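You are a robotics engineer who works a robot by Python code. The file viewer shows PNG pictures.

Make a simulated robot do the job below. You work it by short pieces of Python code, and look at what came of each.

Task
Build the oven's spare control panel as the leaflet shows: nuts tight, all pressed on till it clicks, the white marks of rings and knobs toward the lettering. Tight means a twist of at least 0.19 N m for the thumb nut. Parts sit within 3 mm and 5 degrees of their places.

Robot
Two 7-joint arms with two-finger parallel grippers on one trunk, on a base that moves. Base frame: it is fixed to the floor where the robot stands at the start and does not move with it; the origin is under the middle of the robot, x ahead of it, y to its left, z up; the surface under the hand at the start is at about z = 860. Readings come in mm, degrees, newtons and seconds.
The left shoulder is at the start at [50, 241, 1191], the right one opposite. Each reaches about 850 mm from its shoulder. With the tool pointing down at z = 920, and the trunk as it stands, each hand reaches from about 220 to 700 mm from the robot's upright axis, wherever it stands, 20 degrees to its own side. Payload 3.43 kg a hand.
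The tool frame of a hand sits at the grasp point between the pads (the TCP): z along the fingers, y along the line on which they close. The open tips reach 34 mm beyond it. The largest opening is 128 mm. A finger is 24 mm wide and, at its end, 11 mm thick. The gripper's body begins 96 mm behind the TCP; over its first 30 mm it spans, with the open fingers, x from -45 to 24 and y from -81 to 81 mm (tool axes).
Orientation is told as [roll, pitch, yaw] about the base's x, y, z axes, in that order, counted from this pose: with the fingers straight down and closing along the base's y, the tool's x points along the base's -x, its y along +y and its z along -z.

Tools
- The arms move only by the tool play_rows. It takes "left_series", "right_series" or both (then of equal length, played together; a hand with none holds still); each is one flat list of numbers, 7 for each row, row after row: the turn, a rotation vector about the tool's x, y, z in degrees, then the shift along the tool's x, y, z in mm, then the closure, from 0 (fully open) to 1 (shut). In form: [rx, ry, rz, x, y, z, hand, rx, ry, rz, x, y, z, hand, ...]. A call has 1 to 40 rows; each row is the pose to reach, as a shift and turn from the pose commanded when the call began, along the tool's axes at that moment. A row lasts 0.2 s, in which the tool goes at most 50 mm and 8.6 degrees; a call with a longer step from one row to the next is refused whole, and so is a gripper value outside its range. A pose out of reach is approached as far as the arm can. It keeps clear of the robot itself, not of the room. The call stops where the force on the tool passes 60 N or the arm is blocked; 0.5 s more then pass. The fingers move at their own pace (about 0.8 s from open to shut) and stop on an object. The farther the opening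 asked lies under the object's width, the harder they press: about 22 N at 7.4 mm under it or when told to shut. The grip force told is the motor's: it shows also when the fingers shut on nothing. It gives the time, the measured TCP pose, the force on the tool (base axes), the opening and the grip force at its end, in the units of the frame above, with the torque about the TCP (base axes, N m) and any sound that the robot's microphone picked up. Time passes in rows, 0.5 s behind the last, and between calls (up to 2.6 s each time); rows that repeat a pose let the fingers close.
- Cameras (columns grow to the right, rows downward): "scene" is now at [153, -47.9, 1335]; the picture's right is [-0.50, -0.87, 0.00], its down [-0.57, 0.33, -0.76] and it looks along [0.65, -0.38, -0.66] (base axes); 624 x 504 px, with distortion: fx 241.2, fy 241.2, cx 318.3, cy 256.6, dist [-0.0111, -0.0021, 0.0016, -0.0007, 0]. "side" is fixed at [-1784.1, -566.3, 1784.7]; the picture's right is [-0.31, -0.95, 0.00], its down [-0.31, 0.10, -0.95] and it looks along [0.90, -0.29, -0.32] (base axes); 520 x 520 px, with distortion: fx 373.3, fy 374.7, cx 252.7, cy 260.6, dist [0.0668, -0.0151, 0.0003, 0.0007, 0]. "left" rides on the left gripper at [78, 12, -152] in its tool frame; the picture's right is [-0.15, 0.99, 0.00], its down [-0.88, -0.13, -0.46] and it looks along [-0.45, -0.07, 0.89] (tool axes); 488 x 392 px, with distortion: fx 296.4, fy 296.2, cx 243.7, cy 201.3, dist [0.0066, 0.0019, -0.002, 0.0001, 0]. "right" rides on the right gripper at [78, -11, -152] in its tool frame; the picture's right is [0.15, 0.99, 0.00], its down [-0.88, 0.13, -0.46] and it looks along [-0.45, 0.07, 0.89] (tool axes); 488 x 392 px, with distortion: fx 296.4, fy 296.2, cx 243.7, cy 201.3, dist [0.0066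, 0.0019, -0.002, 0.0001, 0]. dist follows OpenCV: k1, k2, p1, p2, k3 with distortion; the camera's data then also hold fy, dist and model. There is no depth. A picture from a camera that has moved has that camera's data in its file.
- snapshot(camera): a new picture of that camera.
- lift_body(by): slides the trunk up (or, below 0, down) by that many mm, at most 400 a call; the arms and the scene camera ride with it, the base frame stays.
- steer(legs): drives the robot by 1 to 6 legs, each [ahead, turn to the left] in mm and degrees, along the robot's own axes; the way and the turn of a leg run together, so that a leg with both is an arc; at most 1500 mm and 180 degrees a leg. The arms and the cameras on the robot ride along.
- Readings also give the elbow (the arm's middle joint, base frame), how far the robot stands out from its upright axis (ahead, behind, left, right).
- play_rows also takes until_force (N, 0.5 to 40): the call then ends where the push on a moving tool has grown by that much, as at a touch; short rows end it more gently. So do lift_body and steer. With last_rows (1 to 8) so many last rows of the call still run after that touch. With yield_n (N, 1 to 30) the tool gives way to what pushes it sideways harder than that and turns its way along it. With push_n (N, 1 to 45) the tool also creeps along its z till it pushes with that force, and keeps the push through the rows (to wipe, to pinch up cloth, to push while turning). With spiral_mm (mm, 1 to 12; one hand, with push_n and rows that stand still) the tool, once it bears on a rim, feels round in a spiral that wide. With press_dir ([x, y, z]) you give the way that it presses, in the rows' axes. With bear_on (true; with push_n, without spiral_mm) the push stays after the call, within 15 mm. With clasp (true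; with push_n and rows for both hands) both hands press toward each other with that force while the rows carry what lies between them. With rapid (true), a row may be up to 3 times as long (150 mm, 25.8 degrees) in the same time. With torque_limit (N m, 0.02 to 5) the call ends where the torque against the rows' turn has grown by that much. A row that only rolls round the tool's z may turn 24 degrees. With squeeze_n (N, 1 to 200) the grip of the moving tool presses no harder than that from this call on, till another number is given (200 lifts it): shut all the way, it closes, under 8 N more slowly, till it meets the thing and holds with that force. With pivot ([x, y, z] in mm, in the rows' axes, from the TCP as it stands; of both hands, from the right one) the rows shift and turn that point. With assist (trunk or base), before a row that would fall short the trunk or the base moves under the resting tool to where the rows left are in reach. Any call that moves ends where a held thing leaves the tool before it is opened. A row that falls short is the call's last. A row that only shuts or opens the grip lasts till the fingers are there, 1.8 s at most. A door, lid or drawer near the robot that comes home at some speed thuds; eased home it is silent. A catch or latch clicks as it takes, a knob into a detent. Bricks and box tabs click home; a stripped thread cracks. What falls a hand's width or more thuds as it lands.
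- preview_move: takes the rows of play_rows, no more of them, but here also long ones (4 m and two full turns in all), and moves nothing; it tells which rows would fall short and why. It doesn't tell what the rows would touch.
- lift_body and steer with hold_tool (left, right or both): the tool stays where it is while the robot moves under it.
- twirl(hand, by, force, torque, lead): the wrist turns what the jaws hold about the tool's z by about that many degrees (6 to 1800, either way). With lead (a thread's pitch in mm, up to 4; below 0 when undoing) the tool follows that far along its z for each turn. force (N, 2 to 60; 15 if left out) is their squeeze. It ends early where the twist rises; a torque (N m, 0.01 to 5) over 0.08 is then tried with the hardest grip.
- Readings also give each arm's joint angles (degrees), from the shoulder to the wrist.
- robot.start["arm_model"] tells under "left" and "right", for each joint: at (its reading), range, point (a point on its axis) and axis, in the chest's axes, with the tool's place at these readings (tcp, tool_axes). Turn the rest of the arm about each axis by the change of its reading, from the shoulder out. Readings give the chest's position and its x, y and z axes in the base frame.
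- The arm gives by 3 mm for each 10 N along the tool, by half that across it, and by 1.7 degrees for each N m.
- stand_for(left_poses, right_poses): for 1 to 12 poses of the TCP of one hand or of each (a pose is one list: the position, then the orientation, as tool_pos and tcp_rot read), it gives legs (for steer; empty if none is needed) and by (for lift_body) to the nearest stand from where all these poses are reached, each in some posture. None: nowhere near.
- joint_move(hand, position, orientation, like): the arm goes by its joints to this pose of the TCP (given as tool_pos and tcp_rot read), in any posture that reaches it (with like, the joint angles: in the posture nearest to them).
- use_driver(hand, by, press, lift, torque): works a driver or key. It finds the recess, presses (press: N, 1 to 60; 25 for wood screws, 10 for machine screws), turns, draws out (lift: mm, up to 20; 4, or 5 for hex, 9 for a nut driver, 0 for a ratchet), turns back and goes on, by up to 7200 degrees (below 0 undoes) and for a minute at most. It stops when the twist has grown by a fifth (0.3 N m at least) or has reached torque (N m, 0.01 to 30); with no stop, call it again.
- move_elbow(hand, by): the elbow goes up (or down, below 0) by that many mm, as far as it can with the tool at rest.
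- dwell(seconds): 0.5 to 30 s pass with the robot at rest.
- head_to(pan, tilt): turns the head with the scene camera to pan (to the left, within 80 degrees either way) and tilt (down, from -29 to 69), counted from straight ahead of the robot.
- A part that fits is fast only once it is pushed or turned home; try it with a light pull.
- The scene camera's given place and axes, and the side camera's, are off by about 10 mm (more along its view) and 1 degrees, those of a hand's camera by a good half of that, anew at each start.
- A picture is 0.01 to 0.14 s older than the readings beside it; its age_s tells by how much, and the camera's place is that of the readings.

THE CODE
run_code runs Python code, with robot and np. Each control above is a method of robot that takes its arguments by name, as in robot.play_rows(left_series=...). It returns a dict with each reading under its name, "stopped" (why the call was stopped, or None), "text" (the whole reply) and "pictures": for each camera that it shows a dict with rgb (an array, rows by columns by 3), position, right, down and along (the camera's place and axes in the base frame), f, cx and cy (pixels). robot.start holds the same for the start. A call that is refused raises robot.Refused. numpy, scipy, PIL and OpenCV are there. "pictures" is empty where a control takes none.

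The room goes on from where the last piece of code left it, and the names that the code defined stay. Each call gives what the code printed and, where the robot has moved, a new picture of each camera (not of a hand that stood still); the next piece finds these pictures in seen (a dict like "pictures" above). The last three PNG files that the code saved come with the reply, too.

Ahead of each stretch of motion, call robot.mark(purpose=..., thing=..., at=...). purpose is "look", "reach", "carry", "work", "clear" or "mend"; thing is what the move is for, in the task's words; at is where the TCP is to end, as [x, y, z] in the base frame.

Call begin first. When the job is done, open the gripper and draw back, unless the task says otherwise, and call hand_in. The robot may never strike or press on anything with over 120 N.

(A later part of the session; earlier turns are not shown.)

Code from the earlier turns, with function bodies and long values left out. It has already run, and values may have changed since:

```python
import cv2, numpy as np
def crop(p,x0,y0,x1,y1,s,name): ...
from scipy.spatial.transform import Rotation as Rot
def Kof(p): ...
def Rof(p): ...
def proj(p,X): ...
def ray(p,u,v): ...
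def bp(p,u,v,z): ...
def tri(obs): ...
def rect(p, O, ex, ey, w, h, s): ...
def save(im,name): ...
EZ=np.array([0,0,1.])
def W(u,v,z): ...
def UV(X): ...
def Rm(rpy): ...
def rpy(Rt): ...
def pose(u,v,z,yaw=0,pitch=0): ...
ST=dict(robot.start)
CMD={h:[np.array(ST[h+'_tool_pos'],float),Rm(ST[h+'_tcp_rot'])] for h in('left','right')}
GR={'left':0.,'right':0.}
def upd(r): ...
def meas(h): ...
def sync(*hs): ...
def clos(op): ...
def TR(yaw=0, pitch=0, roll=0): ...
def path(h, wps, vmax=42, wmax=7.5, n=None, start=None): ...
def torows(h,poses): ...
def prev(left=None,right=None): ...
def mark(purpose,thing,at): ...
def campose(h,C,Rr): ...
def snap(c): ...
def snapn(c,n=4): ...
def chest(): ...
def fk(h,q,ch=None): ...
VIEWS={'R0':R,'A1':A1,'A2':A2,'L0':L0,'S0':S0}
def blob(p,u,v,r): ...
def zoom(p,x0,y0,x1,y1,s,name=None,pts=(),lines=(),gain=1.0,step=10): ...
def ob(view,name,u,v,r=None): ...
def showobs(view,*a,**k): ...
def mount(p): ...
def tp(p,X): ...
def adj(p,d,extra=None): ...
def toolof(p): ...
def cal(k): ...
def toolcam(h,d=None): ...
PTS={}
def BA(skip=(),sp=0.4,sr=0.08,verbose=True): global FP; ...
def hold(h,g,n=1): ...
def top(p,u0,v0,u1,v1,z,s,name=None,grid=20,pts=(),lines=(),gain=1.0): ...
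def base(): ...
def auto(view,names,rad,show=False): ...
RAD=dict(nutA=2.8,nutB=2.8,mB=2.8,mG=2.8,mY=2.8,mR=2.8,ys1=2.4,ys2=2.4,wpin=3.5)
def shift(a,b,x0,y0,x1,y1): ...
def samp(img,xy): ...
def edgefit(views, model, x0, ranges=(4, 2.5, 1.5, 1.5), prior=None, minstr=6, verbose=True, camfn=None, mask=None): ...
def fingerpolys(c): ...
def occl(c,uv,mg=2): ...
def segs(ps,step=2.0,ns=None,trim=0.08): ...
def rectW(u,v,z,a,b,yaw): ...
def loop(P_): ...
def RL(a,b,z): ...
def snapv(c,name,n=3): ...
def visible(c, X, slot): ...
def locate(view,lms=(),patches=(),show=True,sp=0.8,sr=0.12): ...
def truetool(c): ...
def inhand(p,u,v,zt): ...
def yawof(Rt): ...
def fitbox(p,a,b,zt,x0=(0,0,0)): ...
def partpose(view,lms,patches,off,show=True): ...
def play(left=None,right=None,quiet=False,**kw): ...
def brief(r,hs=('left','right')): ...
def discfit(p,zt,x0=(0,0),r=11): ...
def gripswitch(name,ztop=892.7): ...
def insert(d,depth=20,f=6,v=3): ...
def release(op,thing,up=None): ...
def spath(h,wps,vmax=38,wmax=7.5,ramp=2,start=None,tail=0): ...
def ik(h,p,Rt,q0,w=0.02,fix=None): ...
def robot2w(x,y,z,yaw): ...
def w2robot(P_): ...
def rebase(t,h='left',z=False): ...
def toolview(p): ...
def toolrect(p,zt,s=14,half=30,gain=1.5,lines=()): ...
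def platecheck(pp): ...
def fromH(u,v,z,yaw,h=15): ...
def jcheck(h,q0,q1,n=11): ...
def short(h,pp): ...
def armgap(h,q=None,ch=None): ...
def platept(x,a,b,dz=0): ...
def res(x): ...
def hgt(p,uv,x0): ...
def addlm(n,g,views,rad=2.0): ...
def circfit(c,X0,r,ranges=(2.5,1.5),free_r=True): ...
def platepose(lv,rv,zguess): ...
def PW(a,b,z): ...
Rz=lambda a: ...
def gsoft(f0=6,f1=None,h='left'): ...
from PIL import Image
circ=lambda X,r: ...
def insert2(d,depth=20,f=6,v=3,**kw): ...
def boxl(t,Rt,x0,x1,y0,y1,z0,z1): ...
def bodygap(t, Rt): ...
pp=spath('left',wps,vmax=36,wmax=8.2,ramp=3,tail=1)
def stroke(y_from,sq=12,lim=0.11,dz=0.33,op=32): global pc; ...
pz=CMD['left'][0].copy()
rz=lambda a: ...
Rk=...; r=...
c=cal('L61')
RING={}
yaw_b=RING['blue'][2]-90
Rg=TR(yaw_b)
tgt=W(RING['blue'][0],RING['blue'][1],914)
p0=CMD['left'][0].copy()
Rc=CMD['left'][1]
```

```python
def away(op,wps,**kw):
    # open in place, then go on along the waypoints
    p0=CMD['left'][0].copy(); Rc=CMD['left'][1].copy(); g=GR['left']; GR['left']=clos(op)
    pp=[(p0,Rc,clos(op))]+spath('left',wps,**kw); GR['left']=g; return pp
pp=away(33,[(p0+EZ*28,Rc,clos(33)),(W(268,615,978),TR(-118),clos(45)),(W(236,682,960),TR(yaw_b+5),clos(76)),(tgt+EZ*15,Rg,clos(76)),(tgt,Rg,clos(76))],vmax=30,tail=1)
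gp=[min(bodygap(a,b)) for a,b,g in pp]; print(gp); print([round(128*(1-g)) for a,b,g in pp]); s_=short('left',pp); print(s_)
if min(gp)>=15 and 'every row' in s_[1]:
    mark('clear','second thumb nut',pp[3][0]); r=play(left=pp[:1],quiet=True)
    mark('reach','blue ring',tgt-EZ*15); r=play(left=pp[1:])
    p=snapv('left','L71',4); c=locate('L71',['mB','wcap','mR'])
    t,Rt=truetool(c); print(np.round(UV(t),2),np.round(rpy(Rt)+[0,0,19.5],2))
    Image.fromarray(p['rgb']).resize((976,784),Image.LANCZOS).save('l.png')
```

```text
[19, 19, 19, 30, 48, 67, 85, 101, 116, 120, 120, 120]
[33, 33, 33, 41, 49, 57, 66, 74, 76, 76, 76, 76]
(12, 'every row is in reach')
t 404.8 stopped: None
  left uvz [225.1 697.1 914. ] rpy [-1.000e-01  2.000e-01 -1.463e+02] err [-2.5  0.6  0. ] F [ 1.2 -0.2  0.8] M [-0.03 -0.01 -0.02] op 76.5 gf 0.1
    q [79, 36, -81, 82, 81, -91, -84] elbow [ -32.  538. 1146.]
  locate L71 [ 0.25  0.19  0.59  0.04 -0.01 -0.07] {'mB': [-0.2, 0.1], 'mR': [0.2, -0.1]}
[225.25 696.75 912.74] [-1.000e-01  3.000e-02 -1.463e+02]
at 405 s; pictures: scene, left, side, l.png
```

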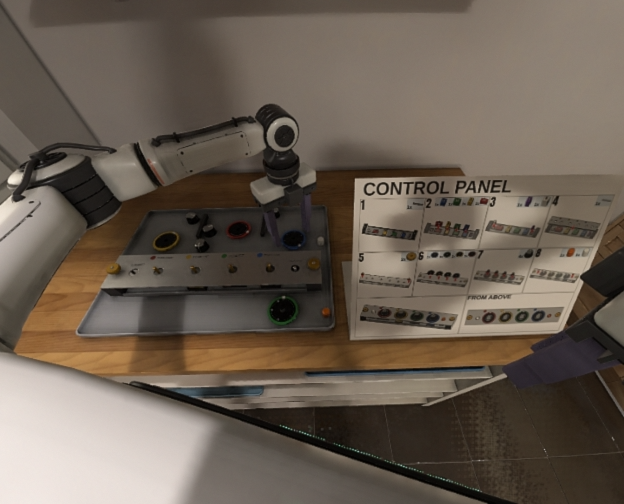

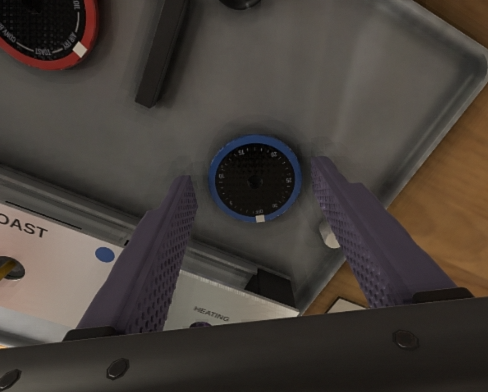

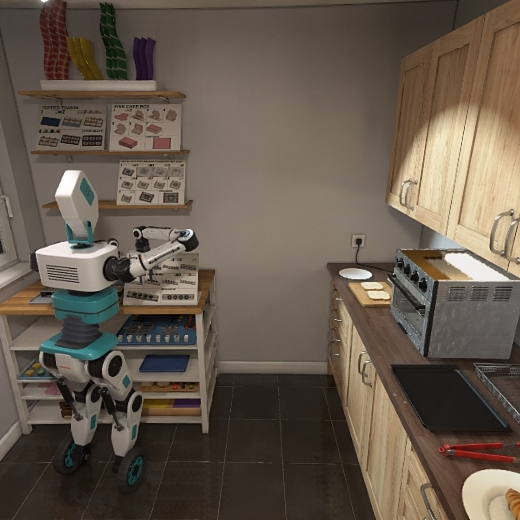

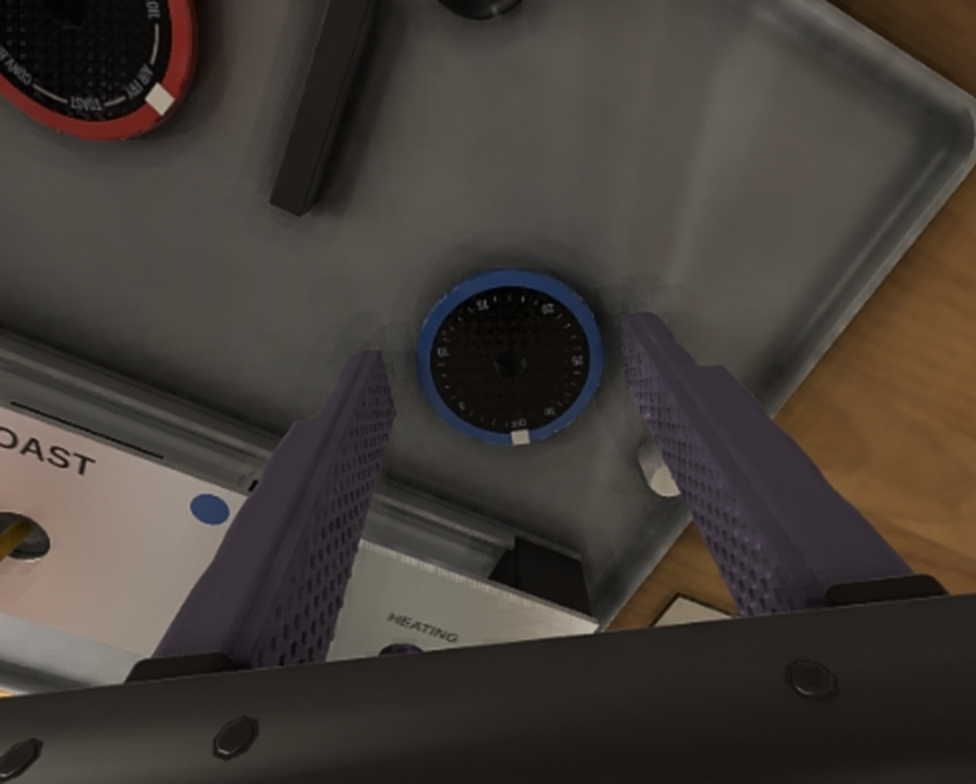

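```python
def ringfit(p,zt,x0=(0,0),a0=180,show=True):
    tc=toolview(p); x=discfit(p,zt,x0,26.9)
    g=np.array([x[0]+29.3*np.cos(np.radians(a0)),x[1]+29.3*np.sin(np.radians(a0)),zt]); uv=proj(tc,g)[0]
    # white mark: brightest neutral blob near the guess
    im=p['rgb'].astype(float); w=im.min(2); yy,xx=np.mgrid[:im.shape[0],:im.shape[1]]; m=np.hypot(xx-uv[0],yy-uv[1])<9
    lo=np.percentile(w[m],55); hi=np.percentile(w[m],98); ww=np.clip((w-lo-(hi-lo)*0.45)/((hi-lo)*0.35),0,1)*m
    b=((ww*xx).sum()/ww.sum(),(ww*yy).sum()/ww.sum()); M=bp(tc,*b,zt)
    ang=np.degrees(np.arctan2(M[1]-x[1],M[0]-x[0]))%360
    if show: print('  ring',np.round(x,2),'mark',np.round(M[:2],2),'r',round(float(np.hypot(M[0]-x[0],M[1]-x[1])),1),'ang',round(ang,2))
    return x,ang
zt=t[2]-871; x,ang=ringfit(p,zt)
print(np.round(UV(Rt@np.array([x[0],x[1],0])),2))
im=toolrect(p,zt,s=12,half=40,gain=2.2); Image.fromarray(im).save('z.png')
```

```text
edgefit n 48 of 48 med 0.05 inl 0.98
  ring [-1.67  1.77 27.07] mark [-30.85   1.76] r 29.2 ang 180.02
[ 2.4 -0.4 -0. ]
at 405 s; pictures: z.png
```

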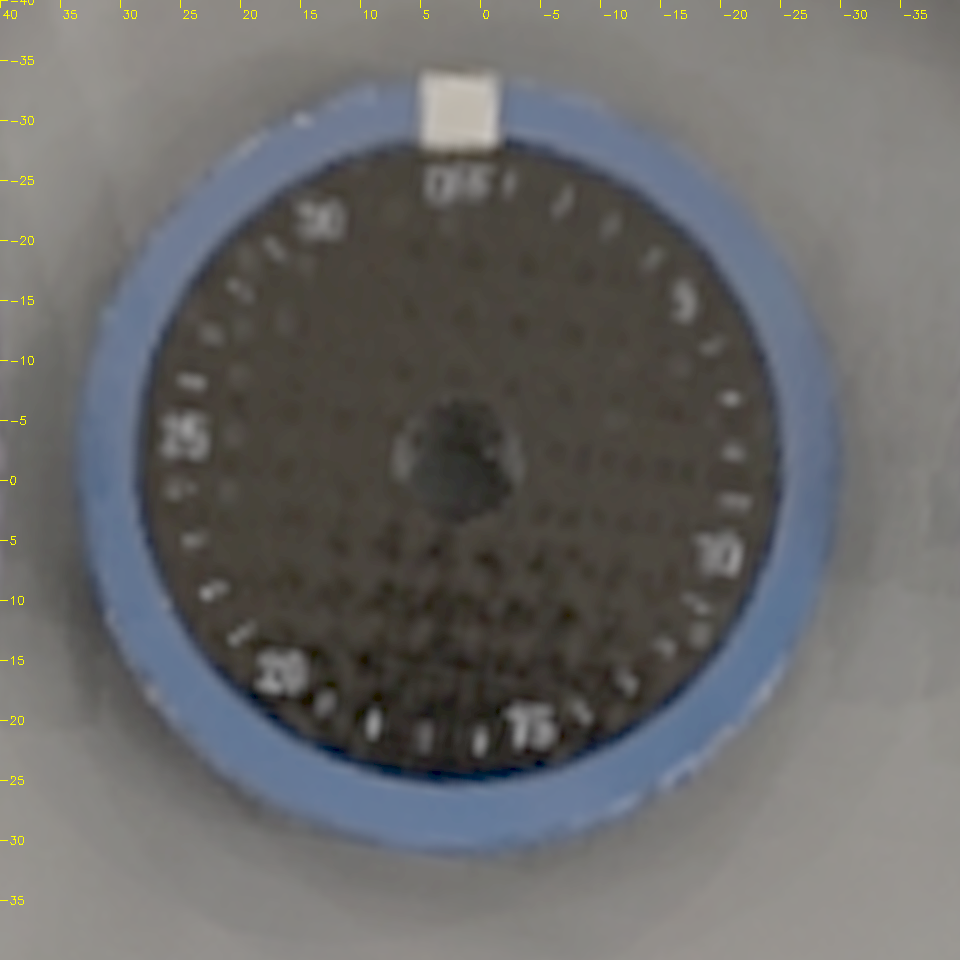

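```python
def godown(d,z,k=0.8,v=4,f=6):
    p1=CMD['left'][0]+W(d[0]*k,d[1]*k,0); p2=p1.copy(); p2[2]=z
    return play(left=path('left',[(p1-EZ*3,None),(p2,None)],vmax=v),until_force=f,quiet=True)
r=godown((2.4,-0.4),899.2,0.75)
if not r['stopped']: gsoft(6)
p=snapv('left','L72',4); c=locate('L72',['wcap','mR'])
t,Rt=truetool(c); print(np.round(UV(t),2)); brief(r,('left',)); zt=t[2]-871; x,ang=ringfit(p,zt); print(zt)
```

```text
opening 63.5 grip 5.4
  locate L72 [ 1.01 -0.01  0.54  0.02 -0.07 -0.03] {'mR': [0.1, -0.0]}
[227.74 695.48 896.55]
t 406.2 stopped: None
  left uvz [228.4 696.5 897.6] rpy [-1.000e-01  2.000e-01 -1.463e+02] err [-1.   0.2 -1.6] F [0.4 0.4 0.2] M [0.04 0.01 0.  ] op 63.5 gf 5.4
    q [77, 35, -82, 81, 80, -90, -84] elbow [ -27.  542. 1141.]
  edgefit n 48 of 48 med 0.05 inl 0.98
  ring [ 1.31  0.13 26.92] mark [-27.68   0.05] r 29.0 ang 180.15
25.549541260294518
at 408 s; pictures: scene, left, side
```

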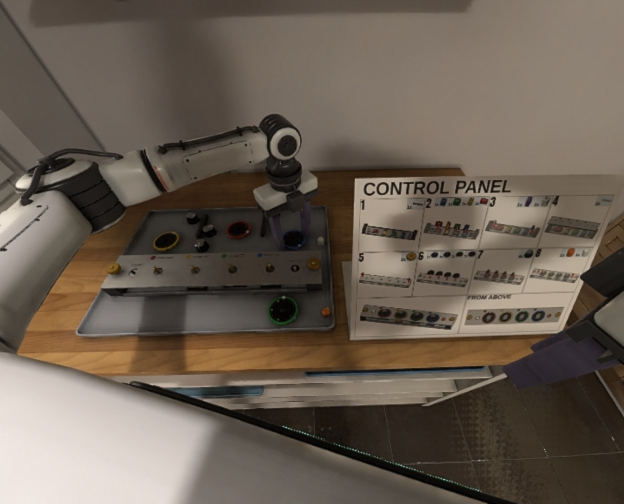

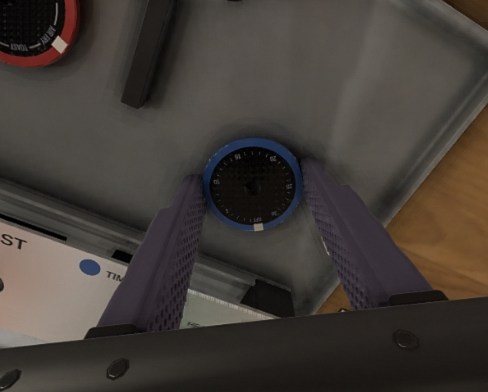

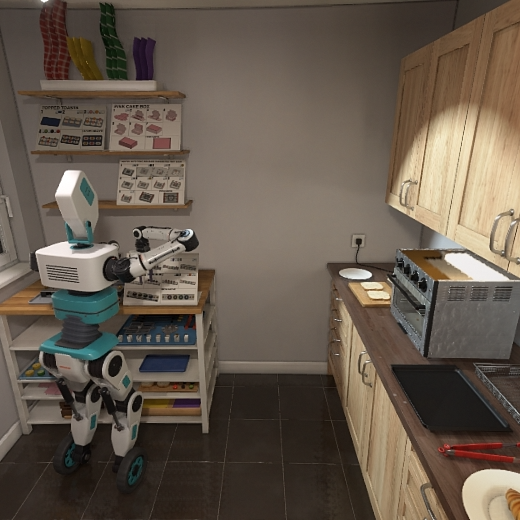

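```python
c64=cal('L64'); c65=cal('L65')
im1=top(c64,160,560,200,600,918,12,gain=1.5,grid=5); 
im2=top(c64,192,478,232,518,871,12,gain=2.2,grid=5)
c68=locate('L68',['mB','wcap']); c69=locate('L69',['mB','wcap']); c70=locate('L70',['mB','wcap','mG2'])
im3=top(c70,160,560,200,600,918,12,gain=1.5,grid=5)
print(type(im1))
Image.fromarray(np.hstack([np.array(i) for i in (im1,im2,im3)])).save('z.png')
for k in ('L67','L68','L69'):
    c_=locate(k,['mB','wcap'],show=False); print(k,'dB',np.round(circfit(c_,W(155.1,620,900.5),6),2),'hB',np.round(circfit(c_,W(183,580.5,900.5),9.6),2),'hP',np.round(circfit(c_,W(238.4,580,900.5),9.6),2))
for k in ('L64','L65','L66','L70'):
    c_=cal(k); print(k,'hB',np.round(circfit(c_,W(183,581,900.5),9.6),2),'hP',np.round(circfit(c_,W(238.4,580,900.5),9.6),2))
for k in ('L71','L72','L61'):
    c_=cal(k); print(k,'dB',np.round(circfit(c_,W(155.1,620,900.5),6),2))
```

```text
locate L68 [ 0.85  0.43  0.38  0.05 -0.06 -0.02] {'mB': [0.1, 0.1]}
  locate L69 [-0.07  0.62  0.31  0.06  0.    0.01] {'mB': [-0.0, 0.1]}
  locate L70 [ 0.33  0.15  0.78  0.    0.01 -0.05] {'mB': [0.5, -0.2], 'wcap': [-0.6, 0.2], 'mG2': [0.1, 0.1]}
<class 'numpy.ndarray'>
L67 dB [154.89 620.49   6.16] hB [182.64 580.93  10.05] hP [238.06 580.16   9.91]
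L68 dB [155.01 620.77   6.12] hB [182.61 581.3   10.03] hP [237.92 580.4    9.9 ]
L69 dB [154.67 620.77   6.14] hB [182.29 581.06  10.04] hP [237.72 580.04   9.9 ]
L64 hB [183.14 581.58   9.91] hP [238.05 580.93   9.6 ]
L65 hB [183.17 581.73   9.96] hP [238.17 580.94   9.63]
L66 hB [183.11 581.68   9.96] hP [238.09 580.98   9.65]
L70 hB [183.27 581.18  10.01] hP [238.27 580.47   9.65]
L71 dB [155.49 619.82   6.17]
L72 dB [155.23 620.77   6.08]
L61 dB [155.78 620.6    5.94]
at 408 s; pictures: z.png
```

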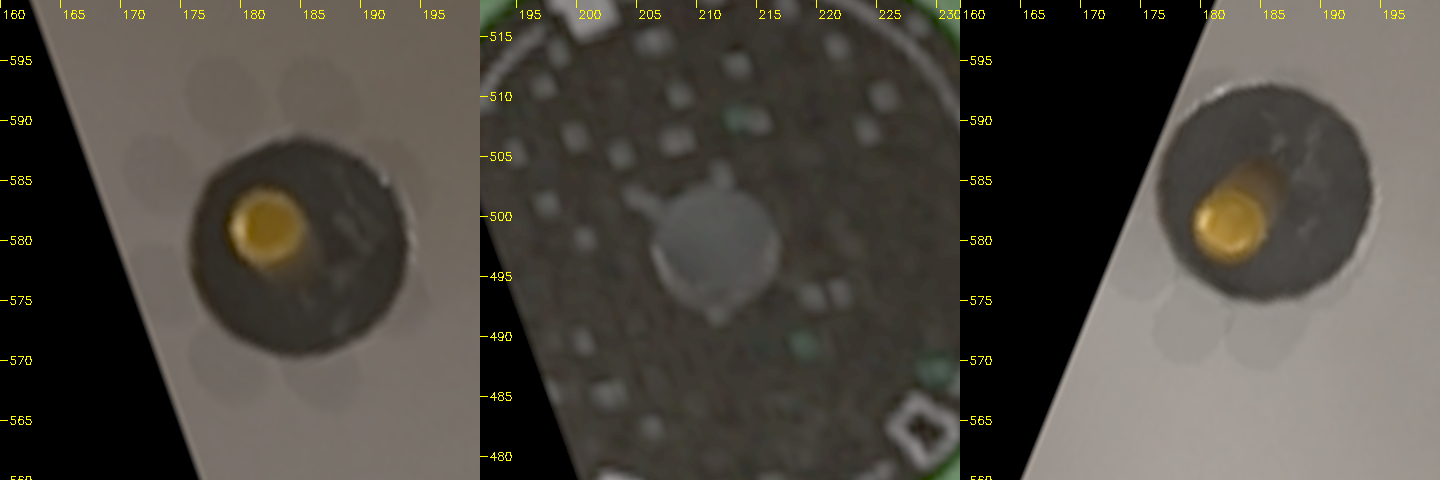

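```python
RY=-0.85
PTS['dB2']=W(155.3,620.5,900.5); RAD['dB2']=6; PTS['dG2']=W(73.4,621.9,900.5)
PTS['lpin']=W(237.2,579.1,908)
SH={'blue':W(182.6,581.0,918),'green':W(100.0,582.2,918),'yellow':W(18.4,583.0,918),'red':W(-63.5,584.2,918)}
OFF=np.array([1.1,0.13,34.3]); Rp=TR(RY+0.15)
tgt=SH['blue']-Rp@OFF+EZ*4.5
p0=CMD['left'][0].copy()
pp=spath('left',[(p0+EZ*22,TR(-146.3),1.0),(W(222,682,968),TR(-112),1.0),(W(203,630,982),TR(-55),1.0),(W(185,588,975),TR(-8),1.0),(tgt+EZ*7,Rp,1.0),(tgt,Rp,1.0)],vmax=26,wmax=8.2,tail=1)
print(short('left',pp),[min(bodygap(a,b)) for a,b,g in pp]); print([np.round(UV(a)).astype(int).tolist() for a,b,g in pp])
mark('carry','blue ring',SH['blue']-Rp@OFF-EZ*17.5)
r=play(left=pp,squeeze_n=8)
p=snapv('left','L73',4); x,ang=ringfit(p,26.1,(1.1,0.1))
c,t,Rt,X=partpose('L73',['dB2','dG2','lpin','mG2'],[],np.array([x[0],x[1],34.3]))
print(np.round(UV(SH['blue']-X),2))
Image.fromarray(p['rgb']).resize((976,784),Image.LANCZOS).save('l.png')
```

```text
(22, 'every row is in reach') [119, 119, 118, 117, 116, 114, 111, 109, 108, 101, 96, 91, 87, 85, 85, 85, 88, 91, 96, 98, 98, 98]
[[229, 696, 908], [229, 696, 924], [229, 695, 939], [227, 691, 952], [225, 687, 962], [222, 682, 968], [220, 677, 971], [218, 671, 974], [215, 663, 977], [212, 655, 979], [209, 647, 981], [206, 639, 982], [203, 631, 982], [200, 624, 982], [197, 616, 981], [194, 609, 981], [191, 602, 979], [188, 595, 977], [185, 588, 975], [183, 583, 968], [183, 582, 961], [183, 582, 957]]
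t 412.7 stopped: None
  left uvz [183.8 580.2 955.1] rpy [ 0.2  0.2 -0.3] err [ 1.  -1.9 -1.7] F [ 0.9 -0.8 -1.1] M [ 0.01 -0.03  0.03] op 63.3 gf 6.9
    q [76, 50, -74, 115, 84, -99, 79] elbow [-105.  506. 1151.]
  edgefit n 48 of 48 med 0.06 inl 0.96
  ring [ 1.04  0.11 27.  ] mark [-27.99   0.12] r 29.0 ang 179.97
  locate L73 [ 0.61  0.24 -0.23  0.01  0.    0.14] {'dB2': [1.7, 0.7], 'dG2': [-0.5, -0.4], 'mG2': [-0.3, -0.2]}
  tool [181.82 581.81 954.59] [ 0.19  0.06 -0.22] cmd [182.74 582.1  956.8 ] part [181.59 580.74 920.29]
[ 1.01  0.26 -2.29]
at 413 s; pictures: scene, left, side, l.png
```

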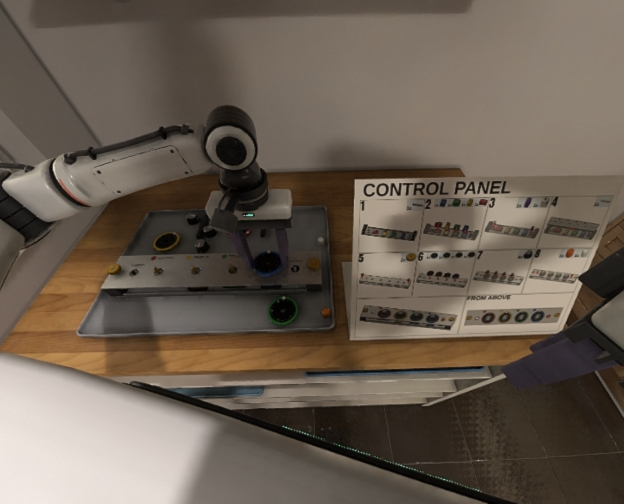

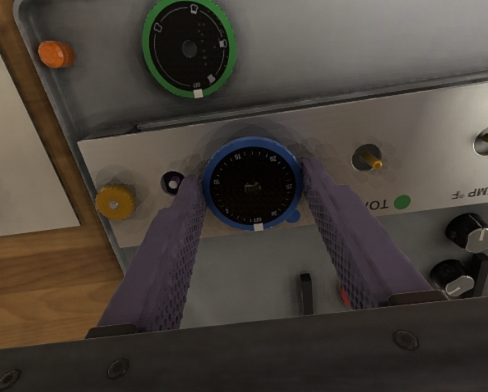

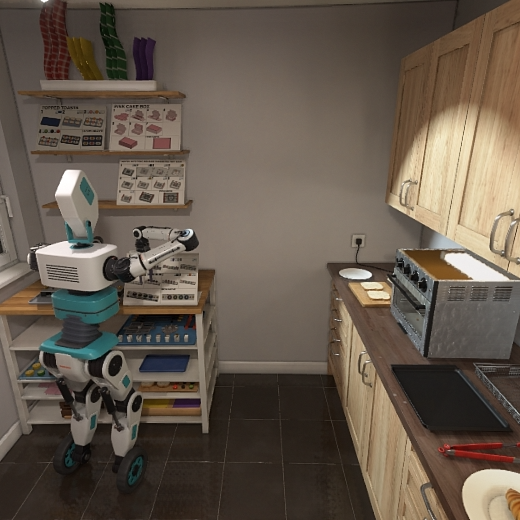

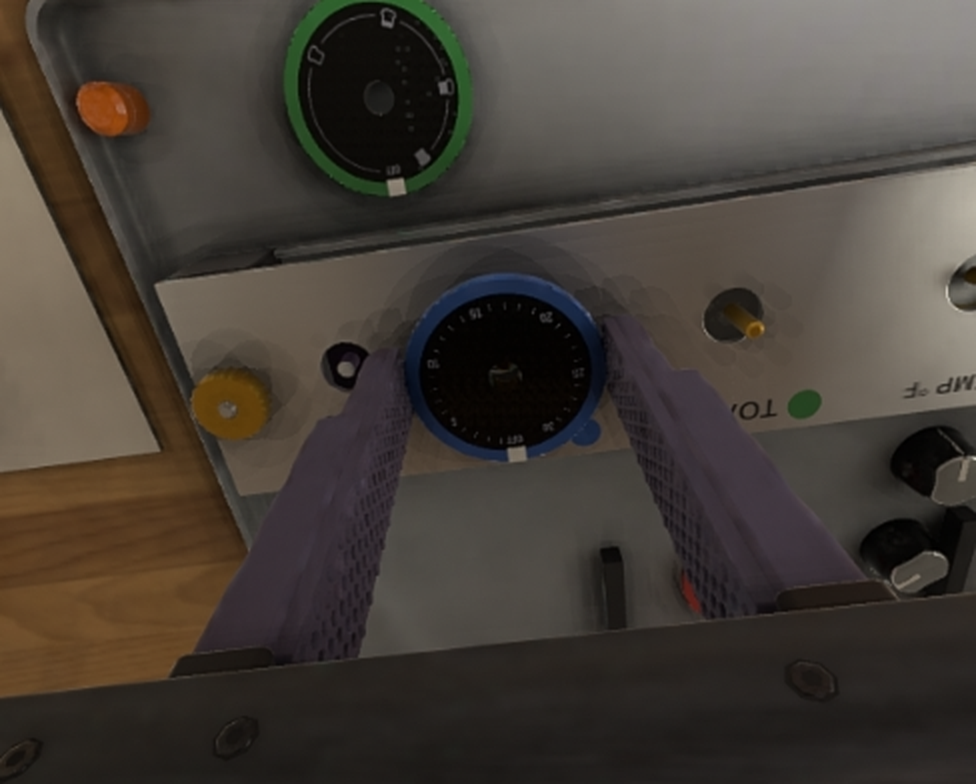

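```python
c70=cal('L70'); b=blob(VIEWS['L70'],251.8,188.3,3); print('studR L70',np.round(UV(bp(c70,*b,915)),2))
addlm('lpin',PTS['lpin'],['L70'],2.2)
PTS['studR']=bp(c70,*b,915); RAD['studR']=2.2
c,t,Rt,X=partpose('L73',['dG2','studR','mG2'],[],np.array([x[0],x[1],34.3]))
print(np.round(UV(SH['blue']-X),2))
uv=proj(c,PTS['lpin'])[0]; print(uv,blob(p,uv[0],uv[1],3))
print('hG',np.round(circfit(c,W(101,582,900.5),10),2),'dG',np.round(circfit(c,PTS['dG2'],6),2))
zoom(p,235,170,270,205,20,name='z.png',gain=2.2,lines=[proj(c,circ(SH['blue'],3.1))],step=5)
```

```text
studR L70 [279.05 584.5  915.  ]
lpin [[237.1, 579.86]]
  locate L73 [ 0.34  0.15  0.31 -0.02 -0.04  0.15] {'dG2': [-0.0, -0.1], 'studR': [0.3, 0.3], 'mG2': [-0.2, -0.2]}
  tool [181.99 581.88 954.03] [ 0.22  0.08 -0.19] cmd [182.74 582.1  956.8 ] part [181.74 580.79 919.74]
[ 0.86  0.21 -1.74]
[172.69817353 186.14014343] (172.60712133757838, 184.05494069763373)
hG [101.22 582.23   9.76] dG [ 73.31 622.06   6.1 ]
at 413 s; pictures: z.png
```

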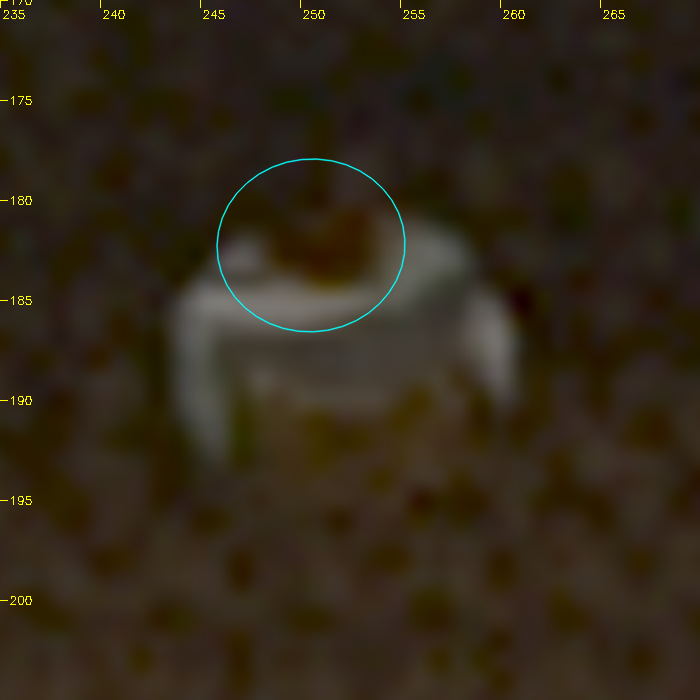

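```python
CMD['left'][1]=CMD['left'][1]
p0=CMD['left'][0]+W(0.8,0.1,0); Rp=TR(-1.15)
r=play(left=path('left',[(p0-EZ*1.5,Rp,None),(p0-EZ*24,Rp,None)],vmax=2.5),until_force=6,squeeze_n=12)
p=snapv('left','L74',4); x,ang=ringfit(p,26.1,(1.1,0.1))
c,t,Rt,X=partpose('L74',['dG2','studR','mG2'],[],np.array([x[0],x[1],34.3]))
print(np.round(UV(SH['blue']-X),2))
zoom(p,190,120,320,250,7,name='z.png',gain=1.8)
```

```text
t 415.5 stopped: stopped in row 11 (left hand): the force on the tool changed by as much as was asked; the 
  left uvz [183.2 581.  937.1] rpy [ 0.   0.  -0.4] err [-0.4 -1.2  0. ] F [-0.5  0.8  1.2] M [-0.02 -0.02 -0.01] op 63.1 gf 10.4
    q [73, 51, -75, 115, 82, -96, 79] elbow [-106.  503. 1141.]
  edgefit n 48 of 48 med 0.05 inl 0.96
  ring [ 1.04  0.1  27.  ] mark [-27.93   0.06] r 29.0 ang 180.07
  locate L74 [-0.58  0.55 -0.35  0.03  0.05  0.07] {'dG2': [-0.0, -0.0], 'studR': [-0.0, 0.2], 'mG2': [-0.0, -0.1]}
  tool [182.79 581.67 936.13] [-0.19 -0.02 -0.29] cmd [183.54 582.2  937.1 ] part [182.8  580.64 901.82]
[-0.2   0.36 16.18]
at 415 s; pictures: scene, left, side, z.png
```

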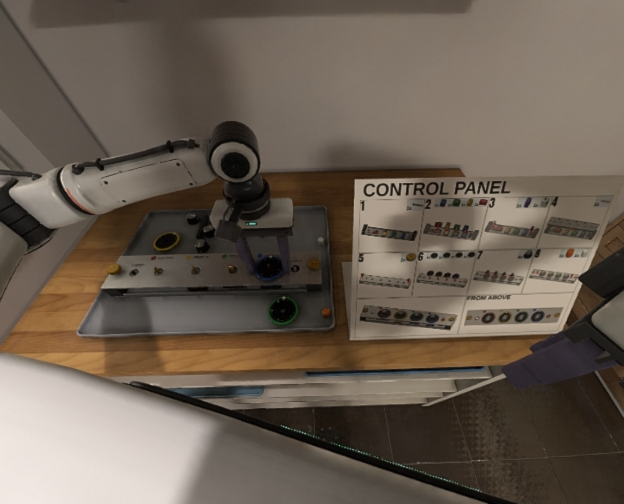

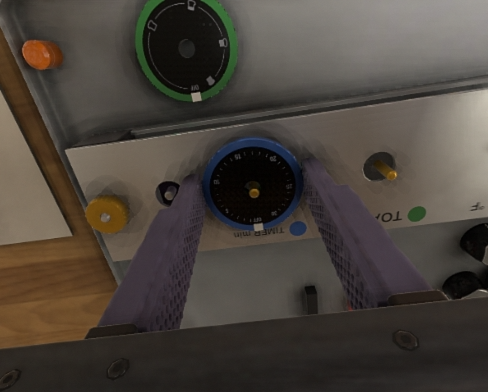

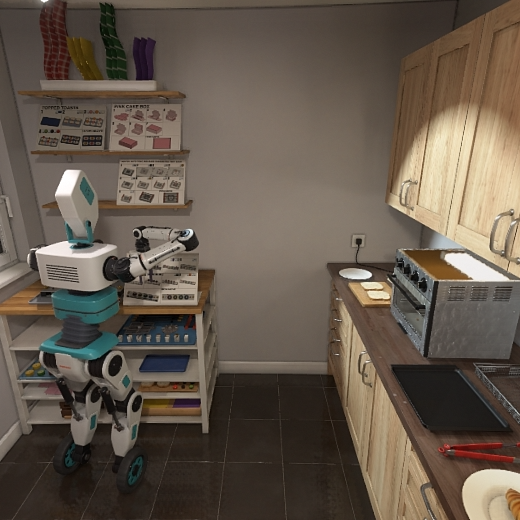

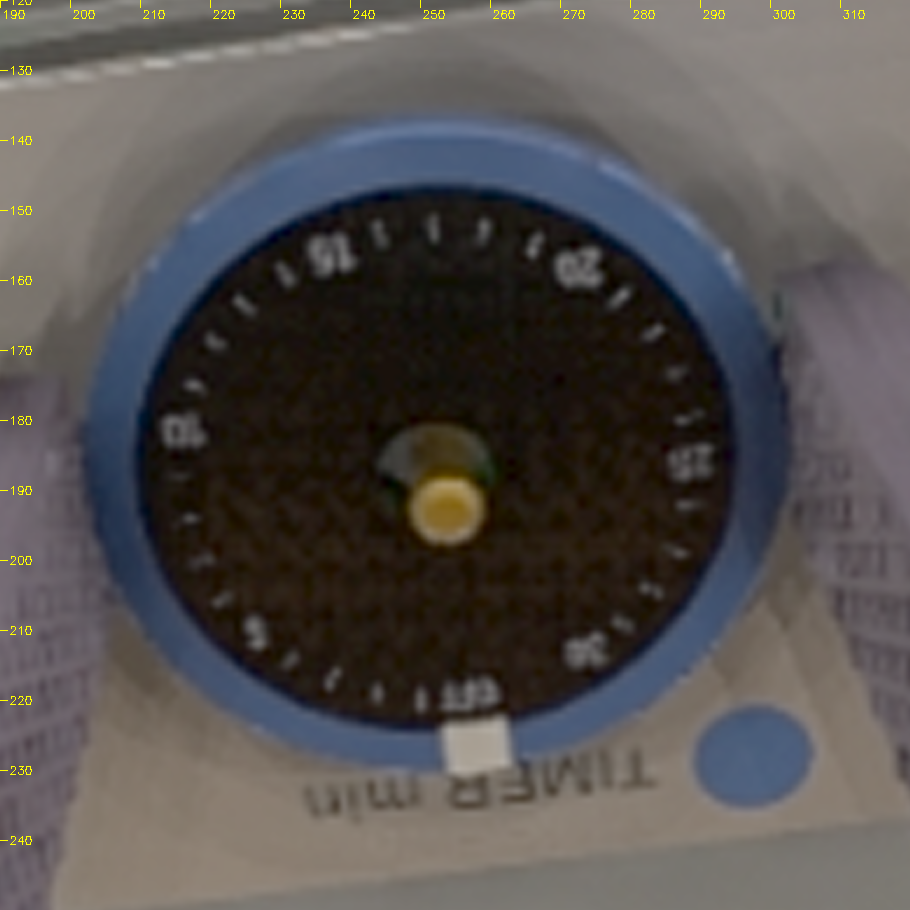

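```python
mark('work','blue ring',CMD['left'][0]-EZ*2)
r=play(left=hold('left',1.0,6),push_n=18,squeeze_n=200)
print(r['text'][-400:])
p=snapv('left','L75',4); x,ang=ringfit(p,26.1,(1.1,0.1))
c,t,Rt,X=partpose('L75',['dG2','dB2','studR','mG2'],[],np.array([x[0],x[1],34.3]))
```

```text
t 416.8 stopped: None
  left uvz [183.5 581.4 937. ] rpy [ 0.  -0.1 -0.4] err [ 0.  -0.8  0. ] F [-0.8 -2.1 17.7] M [-0.16  0.15  0.01] op 63.3 gf 21.2
    q [73, 51, -74, 114, 81, -96, 78] elbow [-105.  506. 1141.]
  > left_mean force: [-0.64, 1.62, 15.71]
 -88.0, 39.9]
right_elbow: [-81.8, -811.4, 1312.2]
left joints allow a turn about the tool's z of: [250.0, -90.0]
trunk travel left (down, up): [-369.0, 32.0]
robot x, y, heading: [28.4, -293.6, -36.6]
stands out: [459.0, 280.0, 534.0, 541.0]
chest position: [26.6, -294.1, 1196.7]
chest axes: [[0.8042, -0.5944, 0.0014], [0.5944, 0.8042, 0.0006], [-0.0015, 0.0003, 1.0]]
head pan, tilt: [15.1, 52.0]
  edgefit n 48 of 48 med 0.05 inl 0.96
  ring [ 1.04  0.1  27.  ] mark [-27.95   0.06] r 29.0 ang 180.09
  locate L75 [ 0.2   0.02  0.97 -0.02  0.03  0.14] {'dG2': [-0.3, 0.1], 'dB2': [0.4, -0.5], 'studR': [-0.0, 0.2], 'mG2': [-0.1, 0.1]}
  tool [182.24 581.61 936.04] [-0.07 -0.07 -0.25] cmd [183.54 582.2  937.  ] part [182.17 580.62 901.74]
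at 417 s; pictures: scene, side
```

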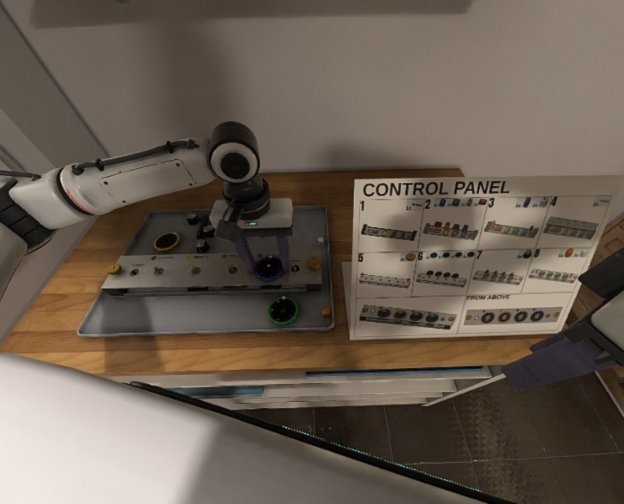

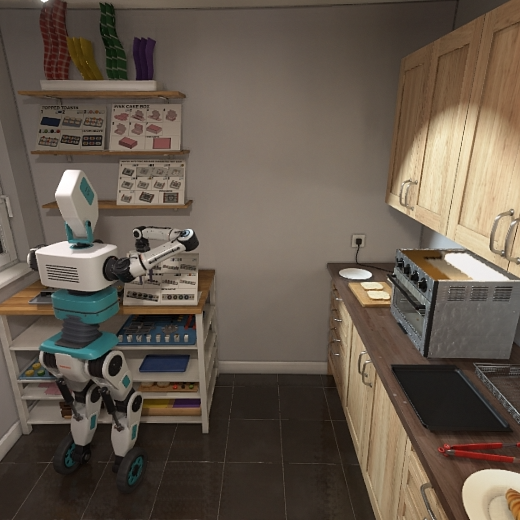

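```python
r=play(left=hold('left',1.0,5),push_n=26)
p=snapv('left','L76',4); x,ang=ringfit(p,26.1,(1.1,0.1))
c,t,Rt,X=partpose('L76',['dG2','dB2','studR','mG2'],[],np.array([x[0],x[1],34.3]))
for a,b in (('L74','L75'),('L75','L76')):
    print(a,b,'plate',np.round(shift(VIEWS[a],VIEWS[b],355,145,440,225),2),'nut',np.round(shift(VIEWS[a],VIEWS[b],80,190,135,240),2),'ring',np.round(shift(VIEWS[a],VIEWS[b],215,145,290,175),2))
```

```text
t 418.0 stopped: None
  left uvz [183.6 581.5 937. ] rpy [ 0.1 -0.2 -0.4] err [ 0.1 -0.7  0. ] F [-1.4 -2.2 25.4] M [-0.22  0.15 -0.03] op 63.3 gf 21.4
    q [73, 51, -74, 114, 81, -96, 78] elbow [-105.  506. 1141.]
  > left_mean force: [-1.55, 2.86, 24.04]
  edgefit n 48 of 48 med 0.05 inl 0.96
  ring [ 1.04  0.11 27.  ] mark [-27.95   0.06] r 29.0 ang 180.09
  locate L76 [ 0.2  -0.03  0.92 -0.02  0.03  0.14] {'dG2': [-0.2, 0.1], 'dB2': [0.4, -0.5], 'studR': [-0.0, 0.2], 'mG2': [-0.1, 0.1]}
  tool [182.26 581.59 936.03] [-0.08 -0.12 -0.24] cmd [183.54 582.2  937.  ] part [182.19 580.63 901.73]
Traceback (most recent call last):
  File "code128", line 5, in <module>
    print(a,b,'plate',np.round(shift(VIEWS[a],VIEWS[b],355,145,440,225),2),'nut',np.round(shift(VIEWS[a],VIEWS[b],80,190,135,240),2),'ring',np.round(shift(VIEWS[a],VIEWS[b],215,145,290,175),2))
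                      ~~~~~~~~^^^^^^^^^^^^^^^^^^^^^^^^^^^^^^^^^^^^^^^^^^^^
ValueError: setting an array element with a sequence. The requested array has an inhomogeneous shape after 1 dimensions. The detected shape was (2,) + inhomogeneous part.
at 418 s; pictures: scene, side
```

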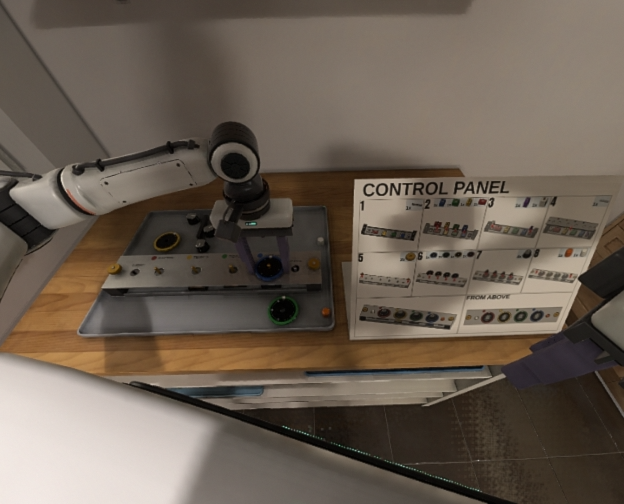

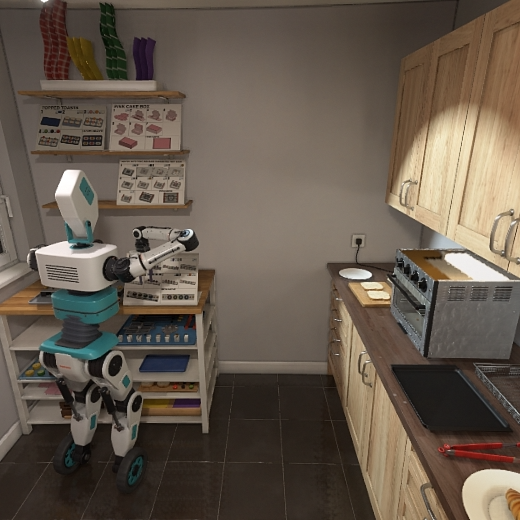

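```python
mark('mend','blue ring',CMD['left'][0]+EZ*2.5)
CMD['left'][0]=CMD['left'][0]-EZ*0.33*25
p0=CMD['left'][0].copy(); Rc=CMD['left'][1]
r=play(left=[(p0+EZ*3.5,Rc,1.0),(p0+EZ*7,Rc,1.0),(p0+EZ*7,Rc,clos(70)),(p0+EZ*10.8,Rc,clos(70))])
p=snapv('left','L77',4)
c,t,Rt,X=partpose('L77',['dG2','dB2','studR','mG2'],[],np.array([0,0,34.3]))
for z in (908.8,909.8,910.8): print(z,np.round(circfit(c,W(182.3,580.7,z),27),2))
```

```text
t 419.7 stopped: None
  left uvz [182.6 579.4 937.2] rpy [ 0.1 -0.2 -0.4] err [-1.  -2.8 -2.3] F [1.5 0.4 1.1] M [ 0.02 -0.09  0.03] op 70.3 gf 0.4
    q [73, 51, -74, 115, 81, -97, 79] elbow [-105.  506. 1141.]
  locate L77 [-0.37  0.2   0.22 -0.01  0.07  0.19] {'dG2': [-0.2, 0.1], 'dB2': [0.4, -0.5], 'studR': [-0.0, 0.3], 'mG2': [-0.2, -0.0]}
  tool [182.17 580.72 936.1 ] [-0.06 -0.23 -0.26] cmd [183.54 582.2  939.55] part [182.21 580.85 901.8 ]
908.8 [183.46 580.53  26.74]
909.8 [183.42 580.07  26.58]
910.8 [183.37 579.6   26.43]
at 420 s; pictures: scene, left, side
```

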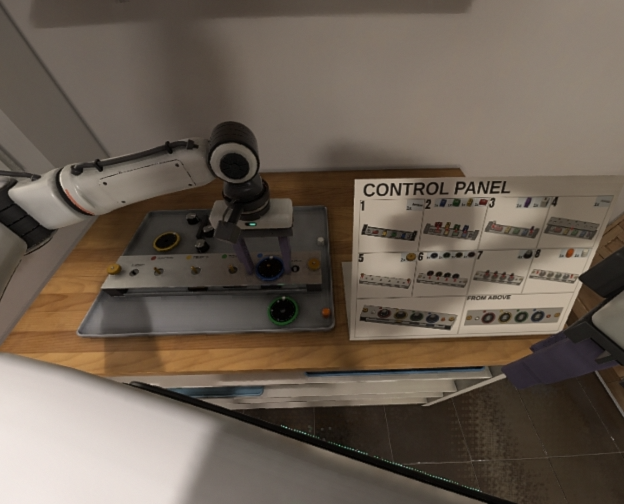

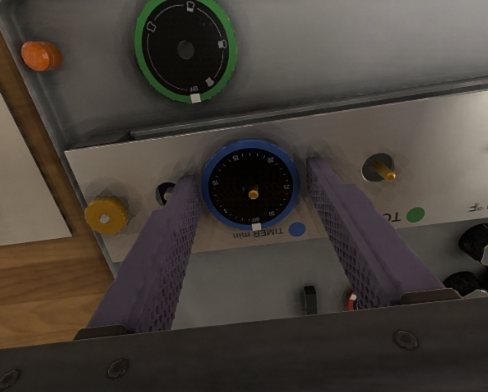

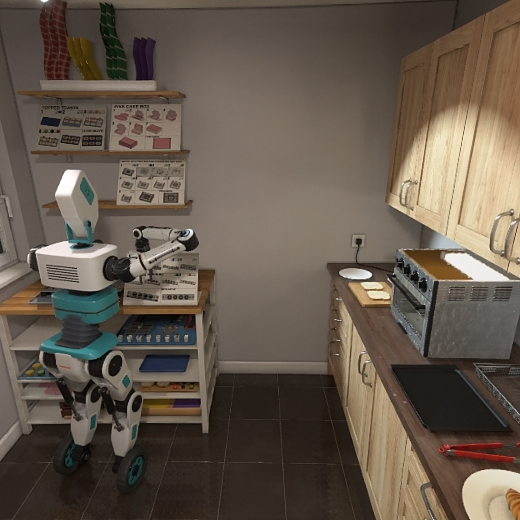

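```python
for z in (906.4,907.2): print(z,np.round(circfit(c,W(183.4,581,z),27),2))
CMD['left'][0]=CMD['left'][0]-EZ*2.6      # what the push had left in the command
p0=CMD['left'][0].copy(); Rc=CMD['left'][1]; p1=p0+W(0.8,0.3,0); p1[2]=946
mark('work','blue ring',W(183.4,581,940))
r=play(left=[((p0+p1)/2,Rc,clos(70)),(p1,Rc,clos(70)),(p1,Rc,clos(22))],quiet=True)
r=play(left=path('left',[(p1-EZ*10,None)],vmax=2),until_force=4)
p=snapv('left','L78',4)
c,t,Rt,X=partpose('L78',['dG2','dB2','studR','mG2'],[],np.array([0,0,34.5]))
```

```text
906.4 [183.56 581.65  27.12]
907.2 [183.53 581.27  26.99]
t 422.9 stopped: stopped in row 4 (left hand): the force on the tool changed by as much as was asked; the c
  left uvz [183.9 580.4 941.9] rpy [-0.1 -0.1 -0.7] err [-0.4 -2.1  0. ] F [ 0.4  0.7 -0.4] M [ 0.01 -0.01  0.02] op 21.7 gf 0.1
    q [74, 51, -74, 115, 82, -97, 78] elbow [-104.  507. 1142.]
  > heard: snap
  locate L78 [ 0.46  0.03  0.45 -0.02 -0.03  0.14] {'dG2': [-0.1, -0.1], 'studR': [0.2, 0.3], 'mG2': [-0.1, -0.1]}
  tool [182.71 581.57 940.78] [-0.13 -0.11 -0.65] cmd [184.34 582.5  941.9 ] part [182.78 581.64 906.28]
at 423 s; pictures: scene, left, side
```

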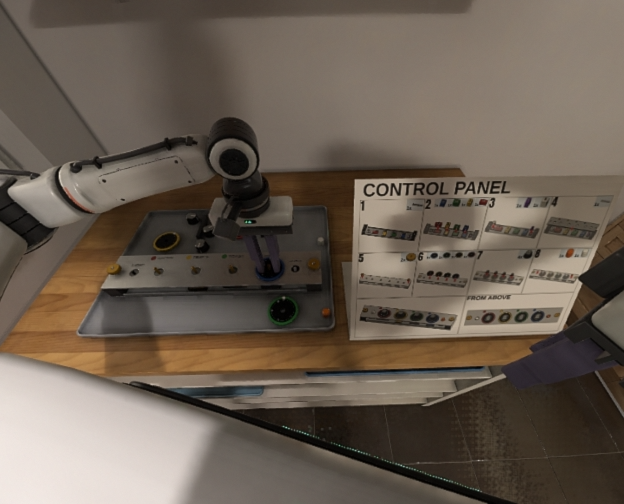

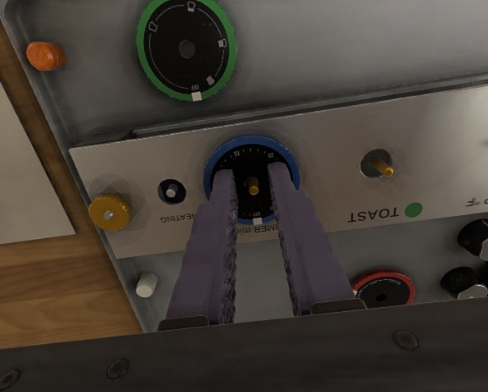

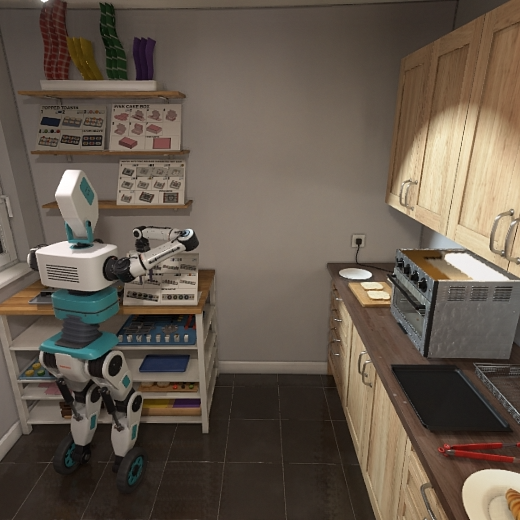

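```python
def ringworld(c,g,zs=(904,905,906,907),skip=True):
    out=[]
    for z in zs:
        x=circfit(c,W(g[0],g[1],z),27,ranges=(2.5,1.5)); out.append((z,*x))
    out=np.array(out); k=np.polyfit(out[:,3],out[:,:3],1); return k[0]*27+k[1]
print(np.round(ringworld(c,(183.4,581.3)),2))
zoom(p,190,120,320,250,7,name='z.png',gain=1.8,lines=[proj(c,circ(W(183.4,581.3,905.5),27)),proj(c,circ(W(183.4,581.3,905.5),32))])
```

```text
[905.94 183.24 581.34]
at 423 s; pictures: z.png
```

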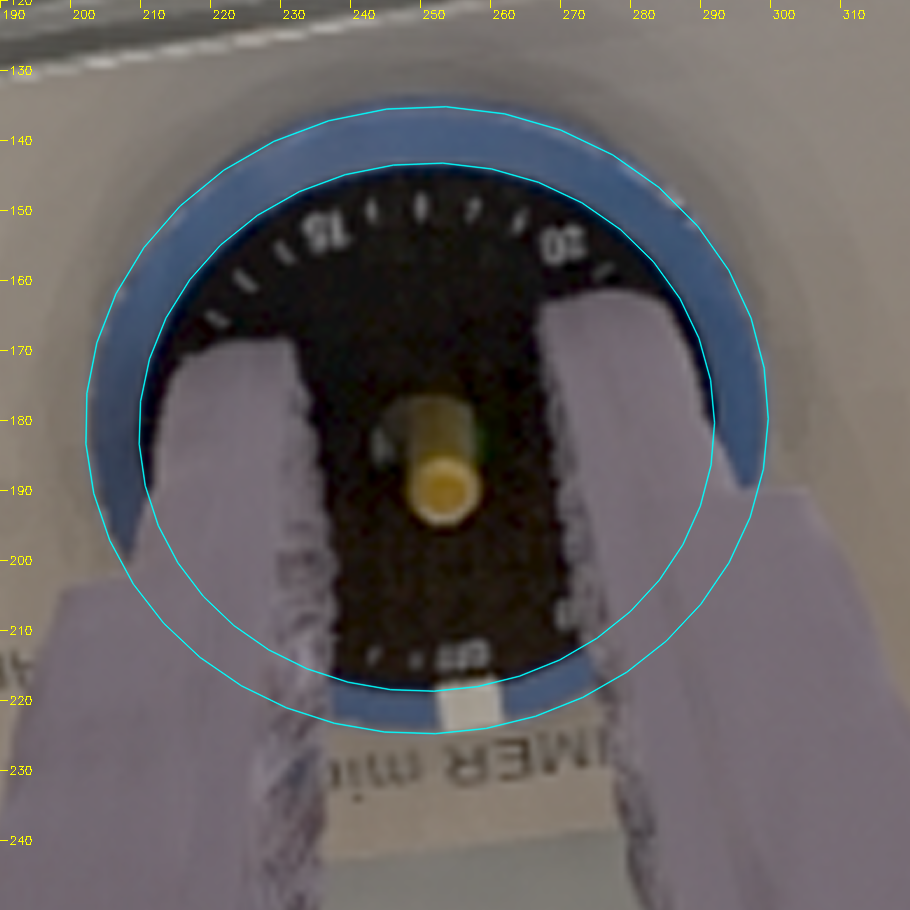

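```python
b=blob(p,257.2,220.7,3.2); M=UV(bp(c,*b,905.9)); print('mark bearing',np.degrees(np.arctan2(M[1]-581.34,M[0]-183.24)))
r=play(left=path('left',[(CMD['left'][0]-EZ*8,None)],vmax=2),until_force=12)
p=snapv('left','L79',4)
c,t,Rt,X=partpose('L79',['dG2','dB2','studR','mG2'],[],np.array([0,0,34.5]))
print(np.round(ringworld(c,(183.4,581.3)),2))
```

```text
mark bearing 89.86665270005739
t 424.4 stopped: stopped in row 5 (left hand): the force on the tool changed by as much as was asked; the c
  left uvz [184.  580.8 941.4] rpy [-0.1 -0.2 -0.7] err [-0.4 -1.7  0. ] F [-1.1  0.9  2.9] M [0.02 0.02 0.01] op 21.7 gf 0.0
    q [73, 51, -74, 115, 82, -97, 78] elbow [-105.  505. 1142.]
  locate L79 [ 0.24 -0.31 -0.02 -0.05 -0.    0.12] {'dG2': [-0.1, -0.1], 'studR': [0.1, 0.3], 'mG2': [0.0, -0.2]}
  tool [182.6  582.38 940.73] [-0.07 -0.25 -0.58] cmd [184.34 582.5  941.4 ] part [182.64 582.53 906.23]
[906.21 183.26 581.22]
at 424 s; pictures: scene, side
```

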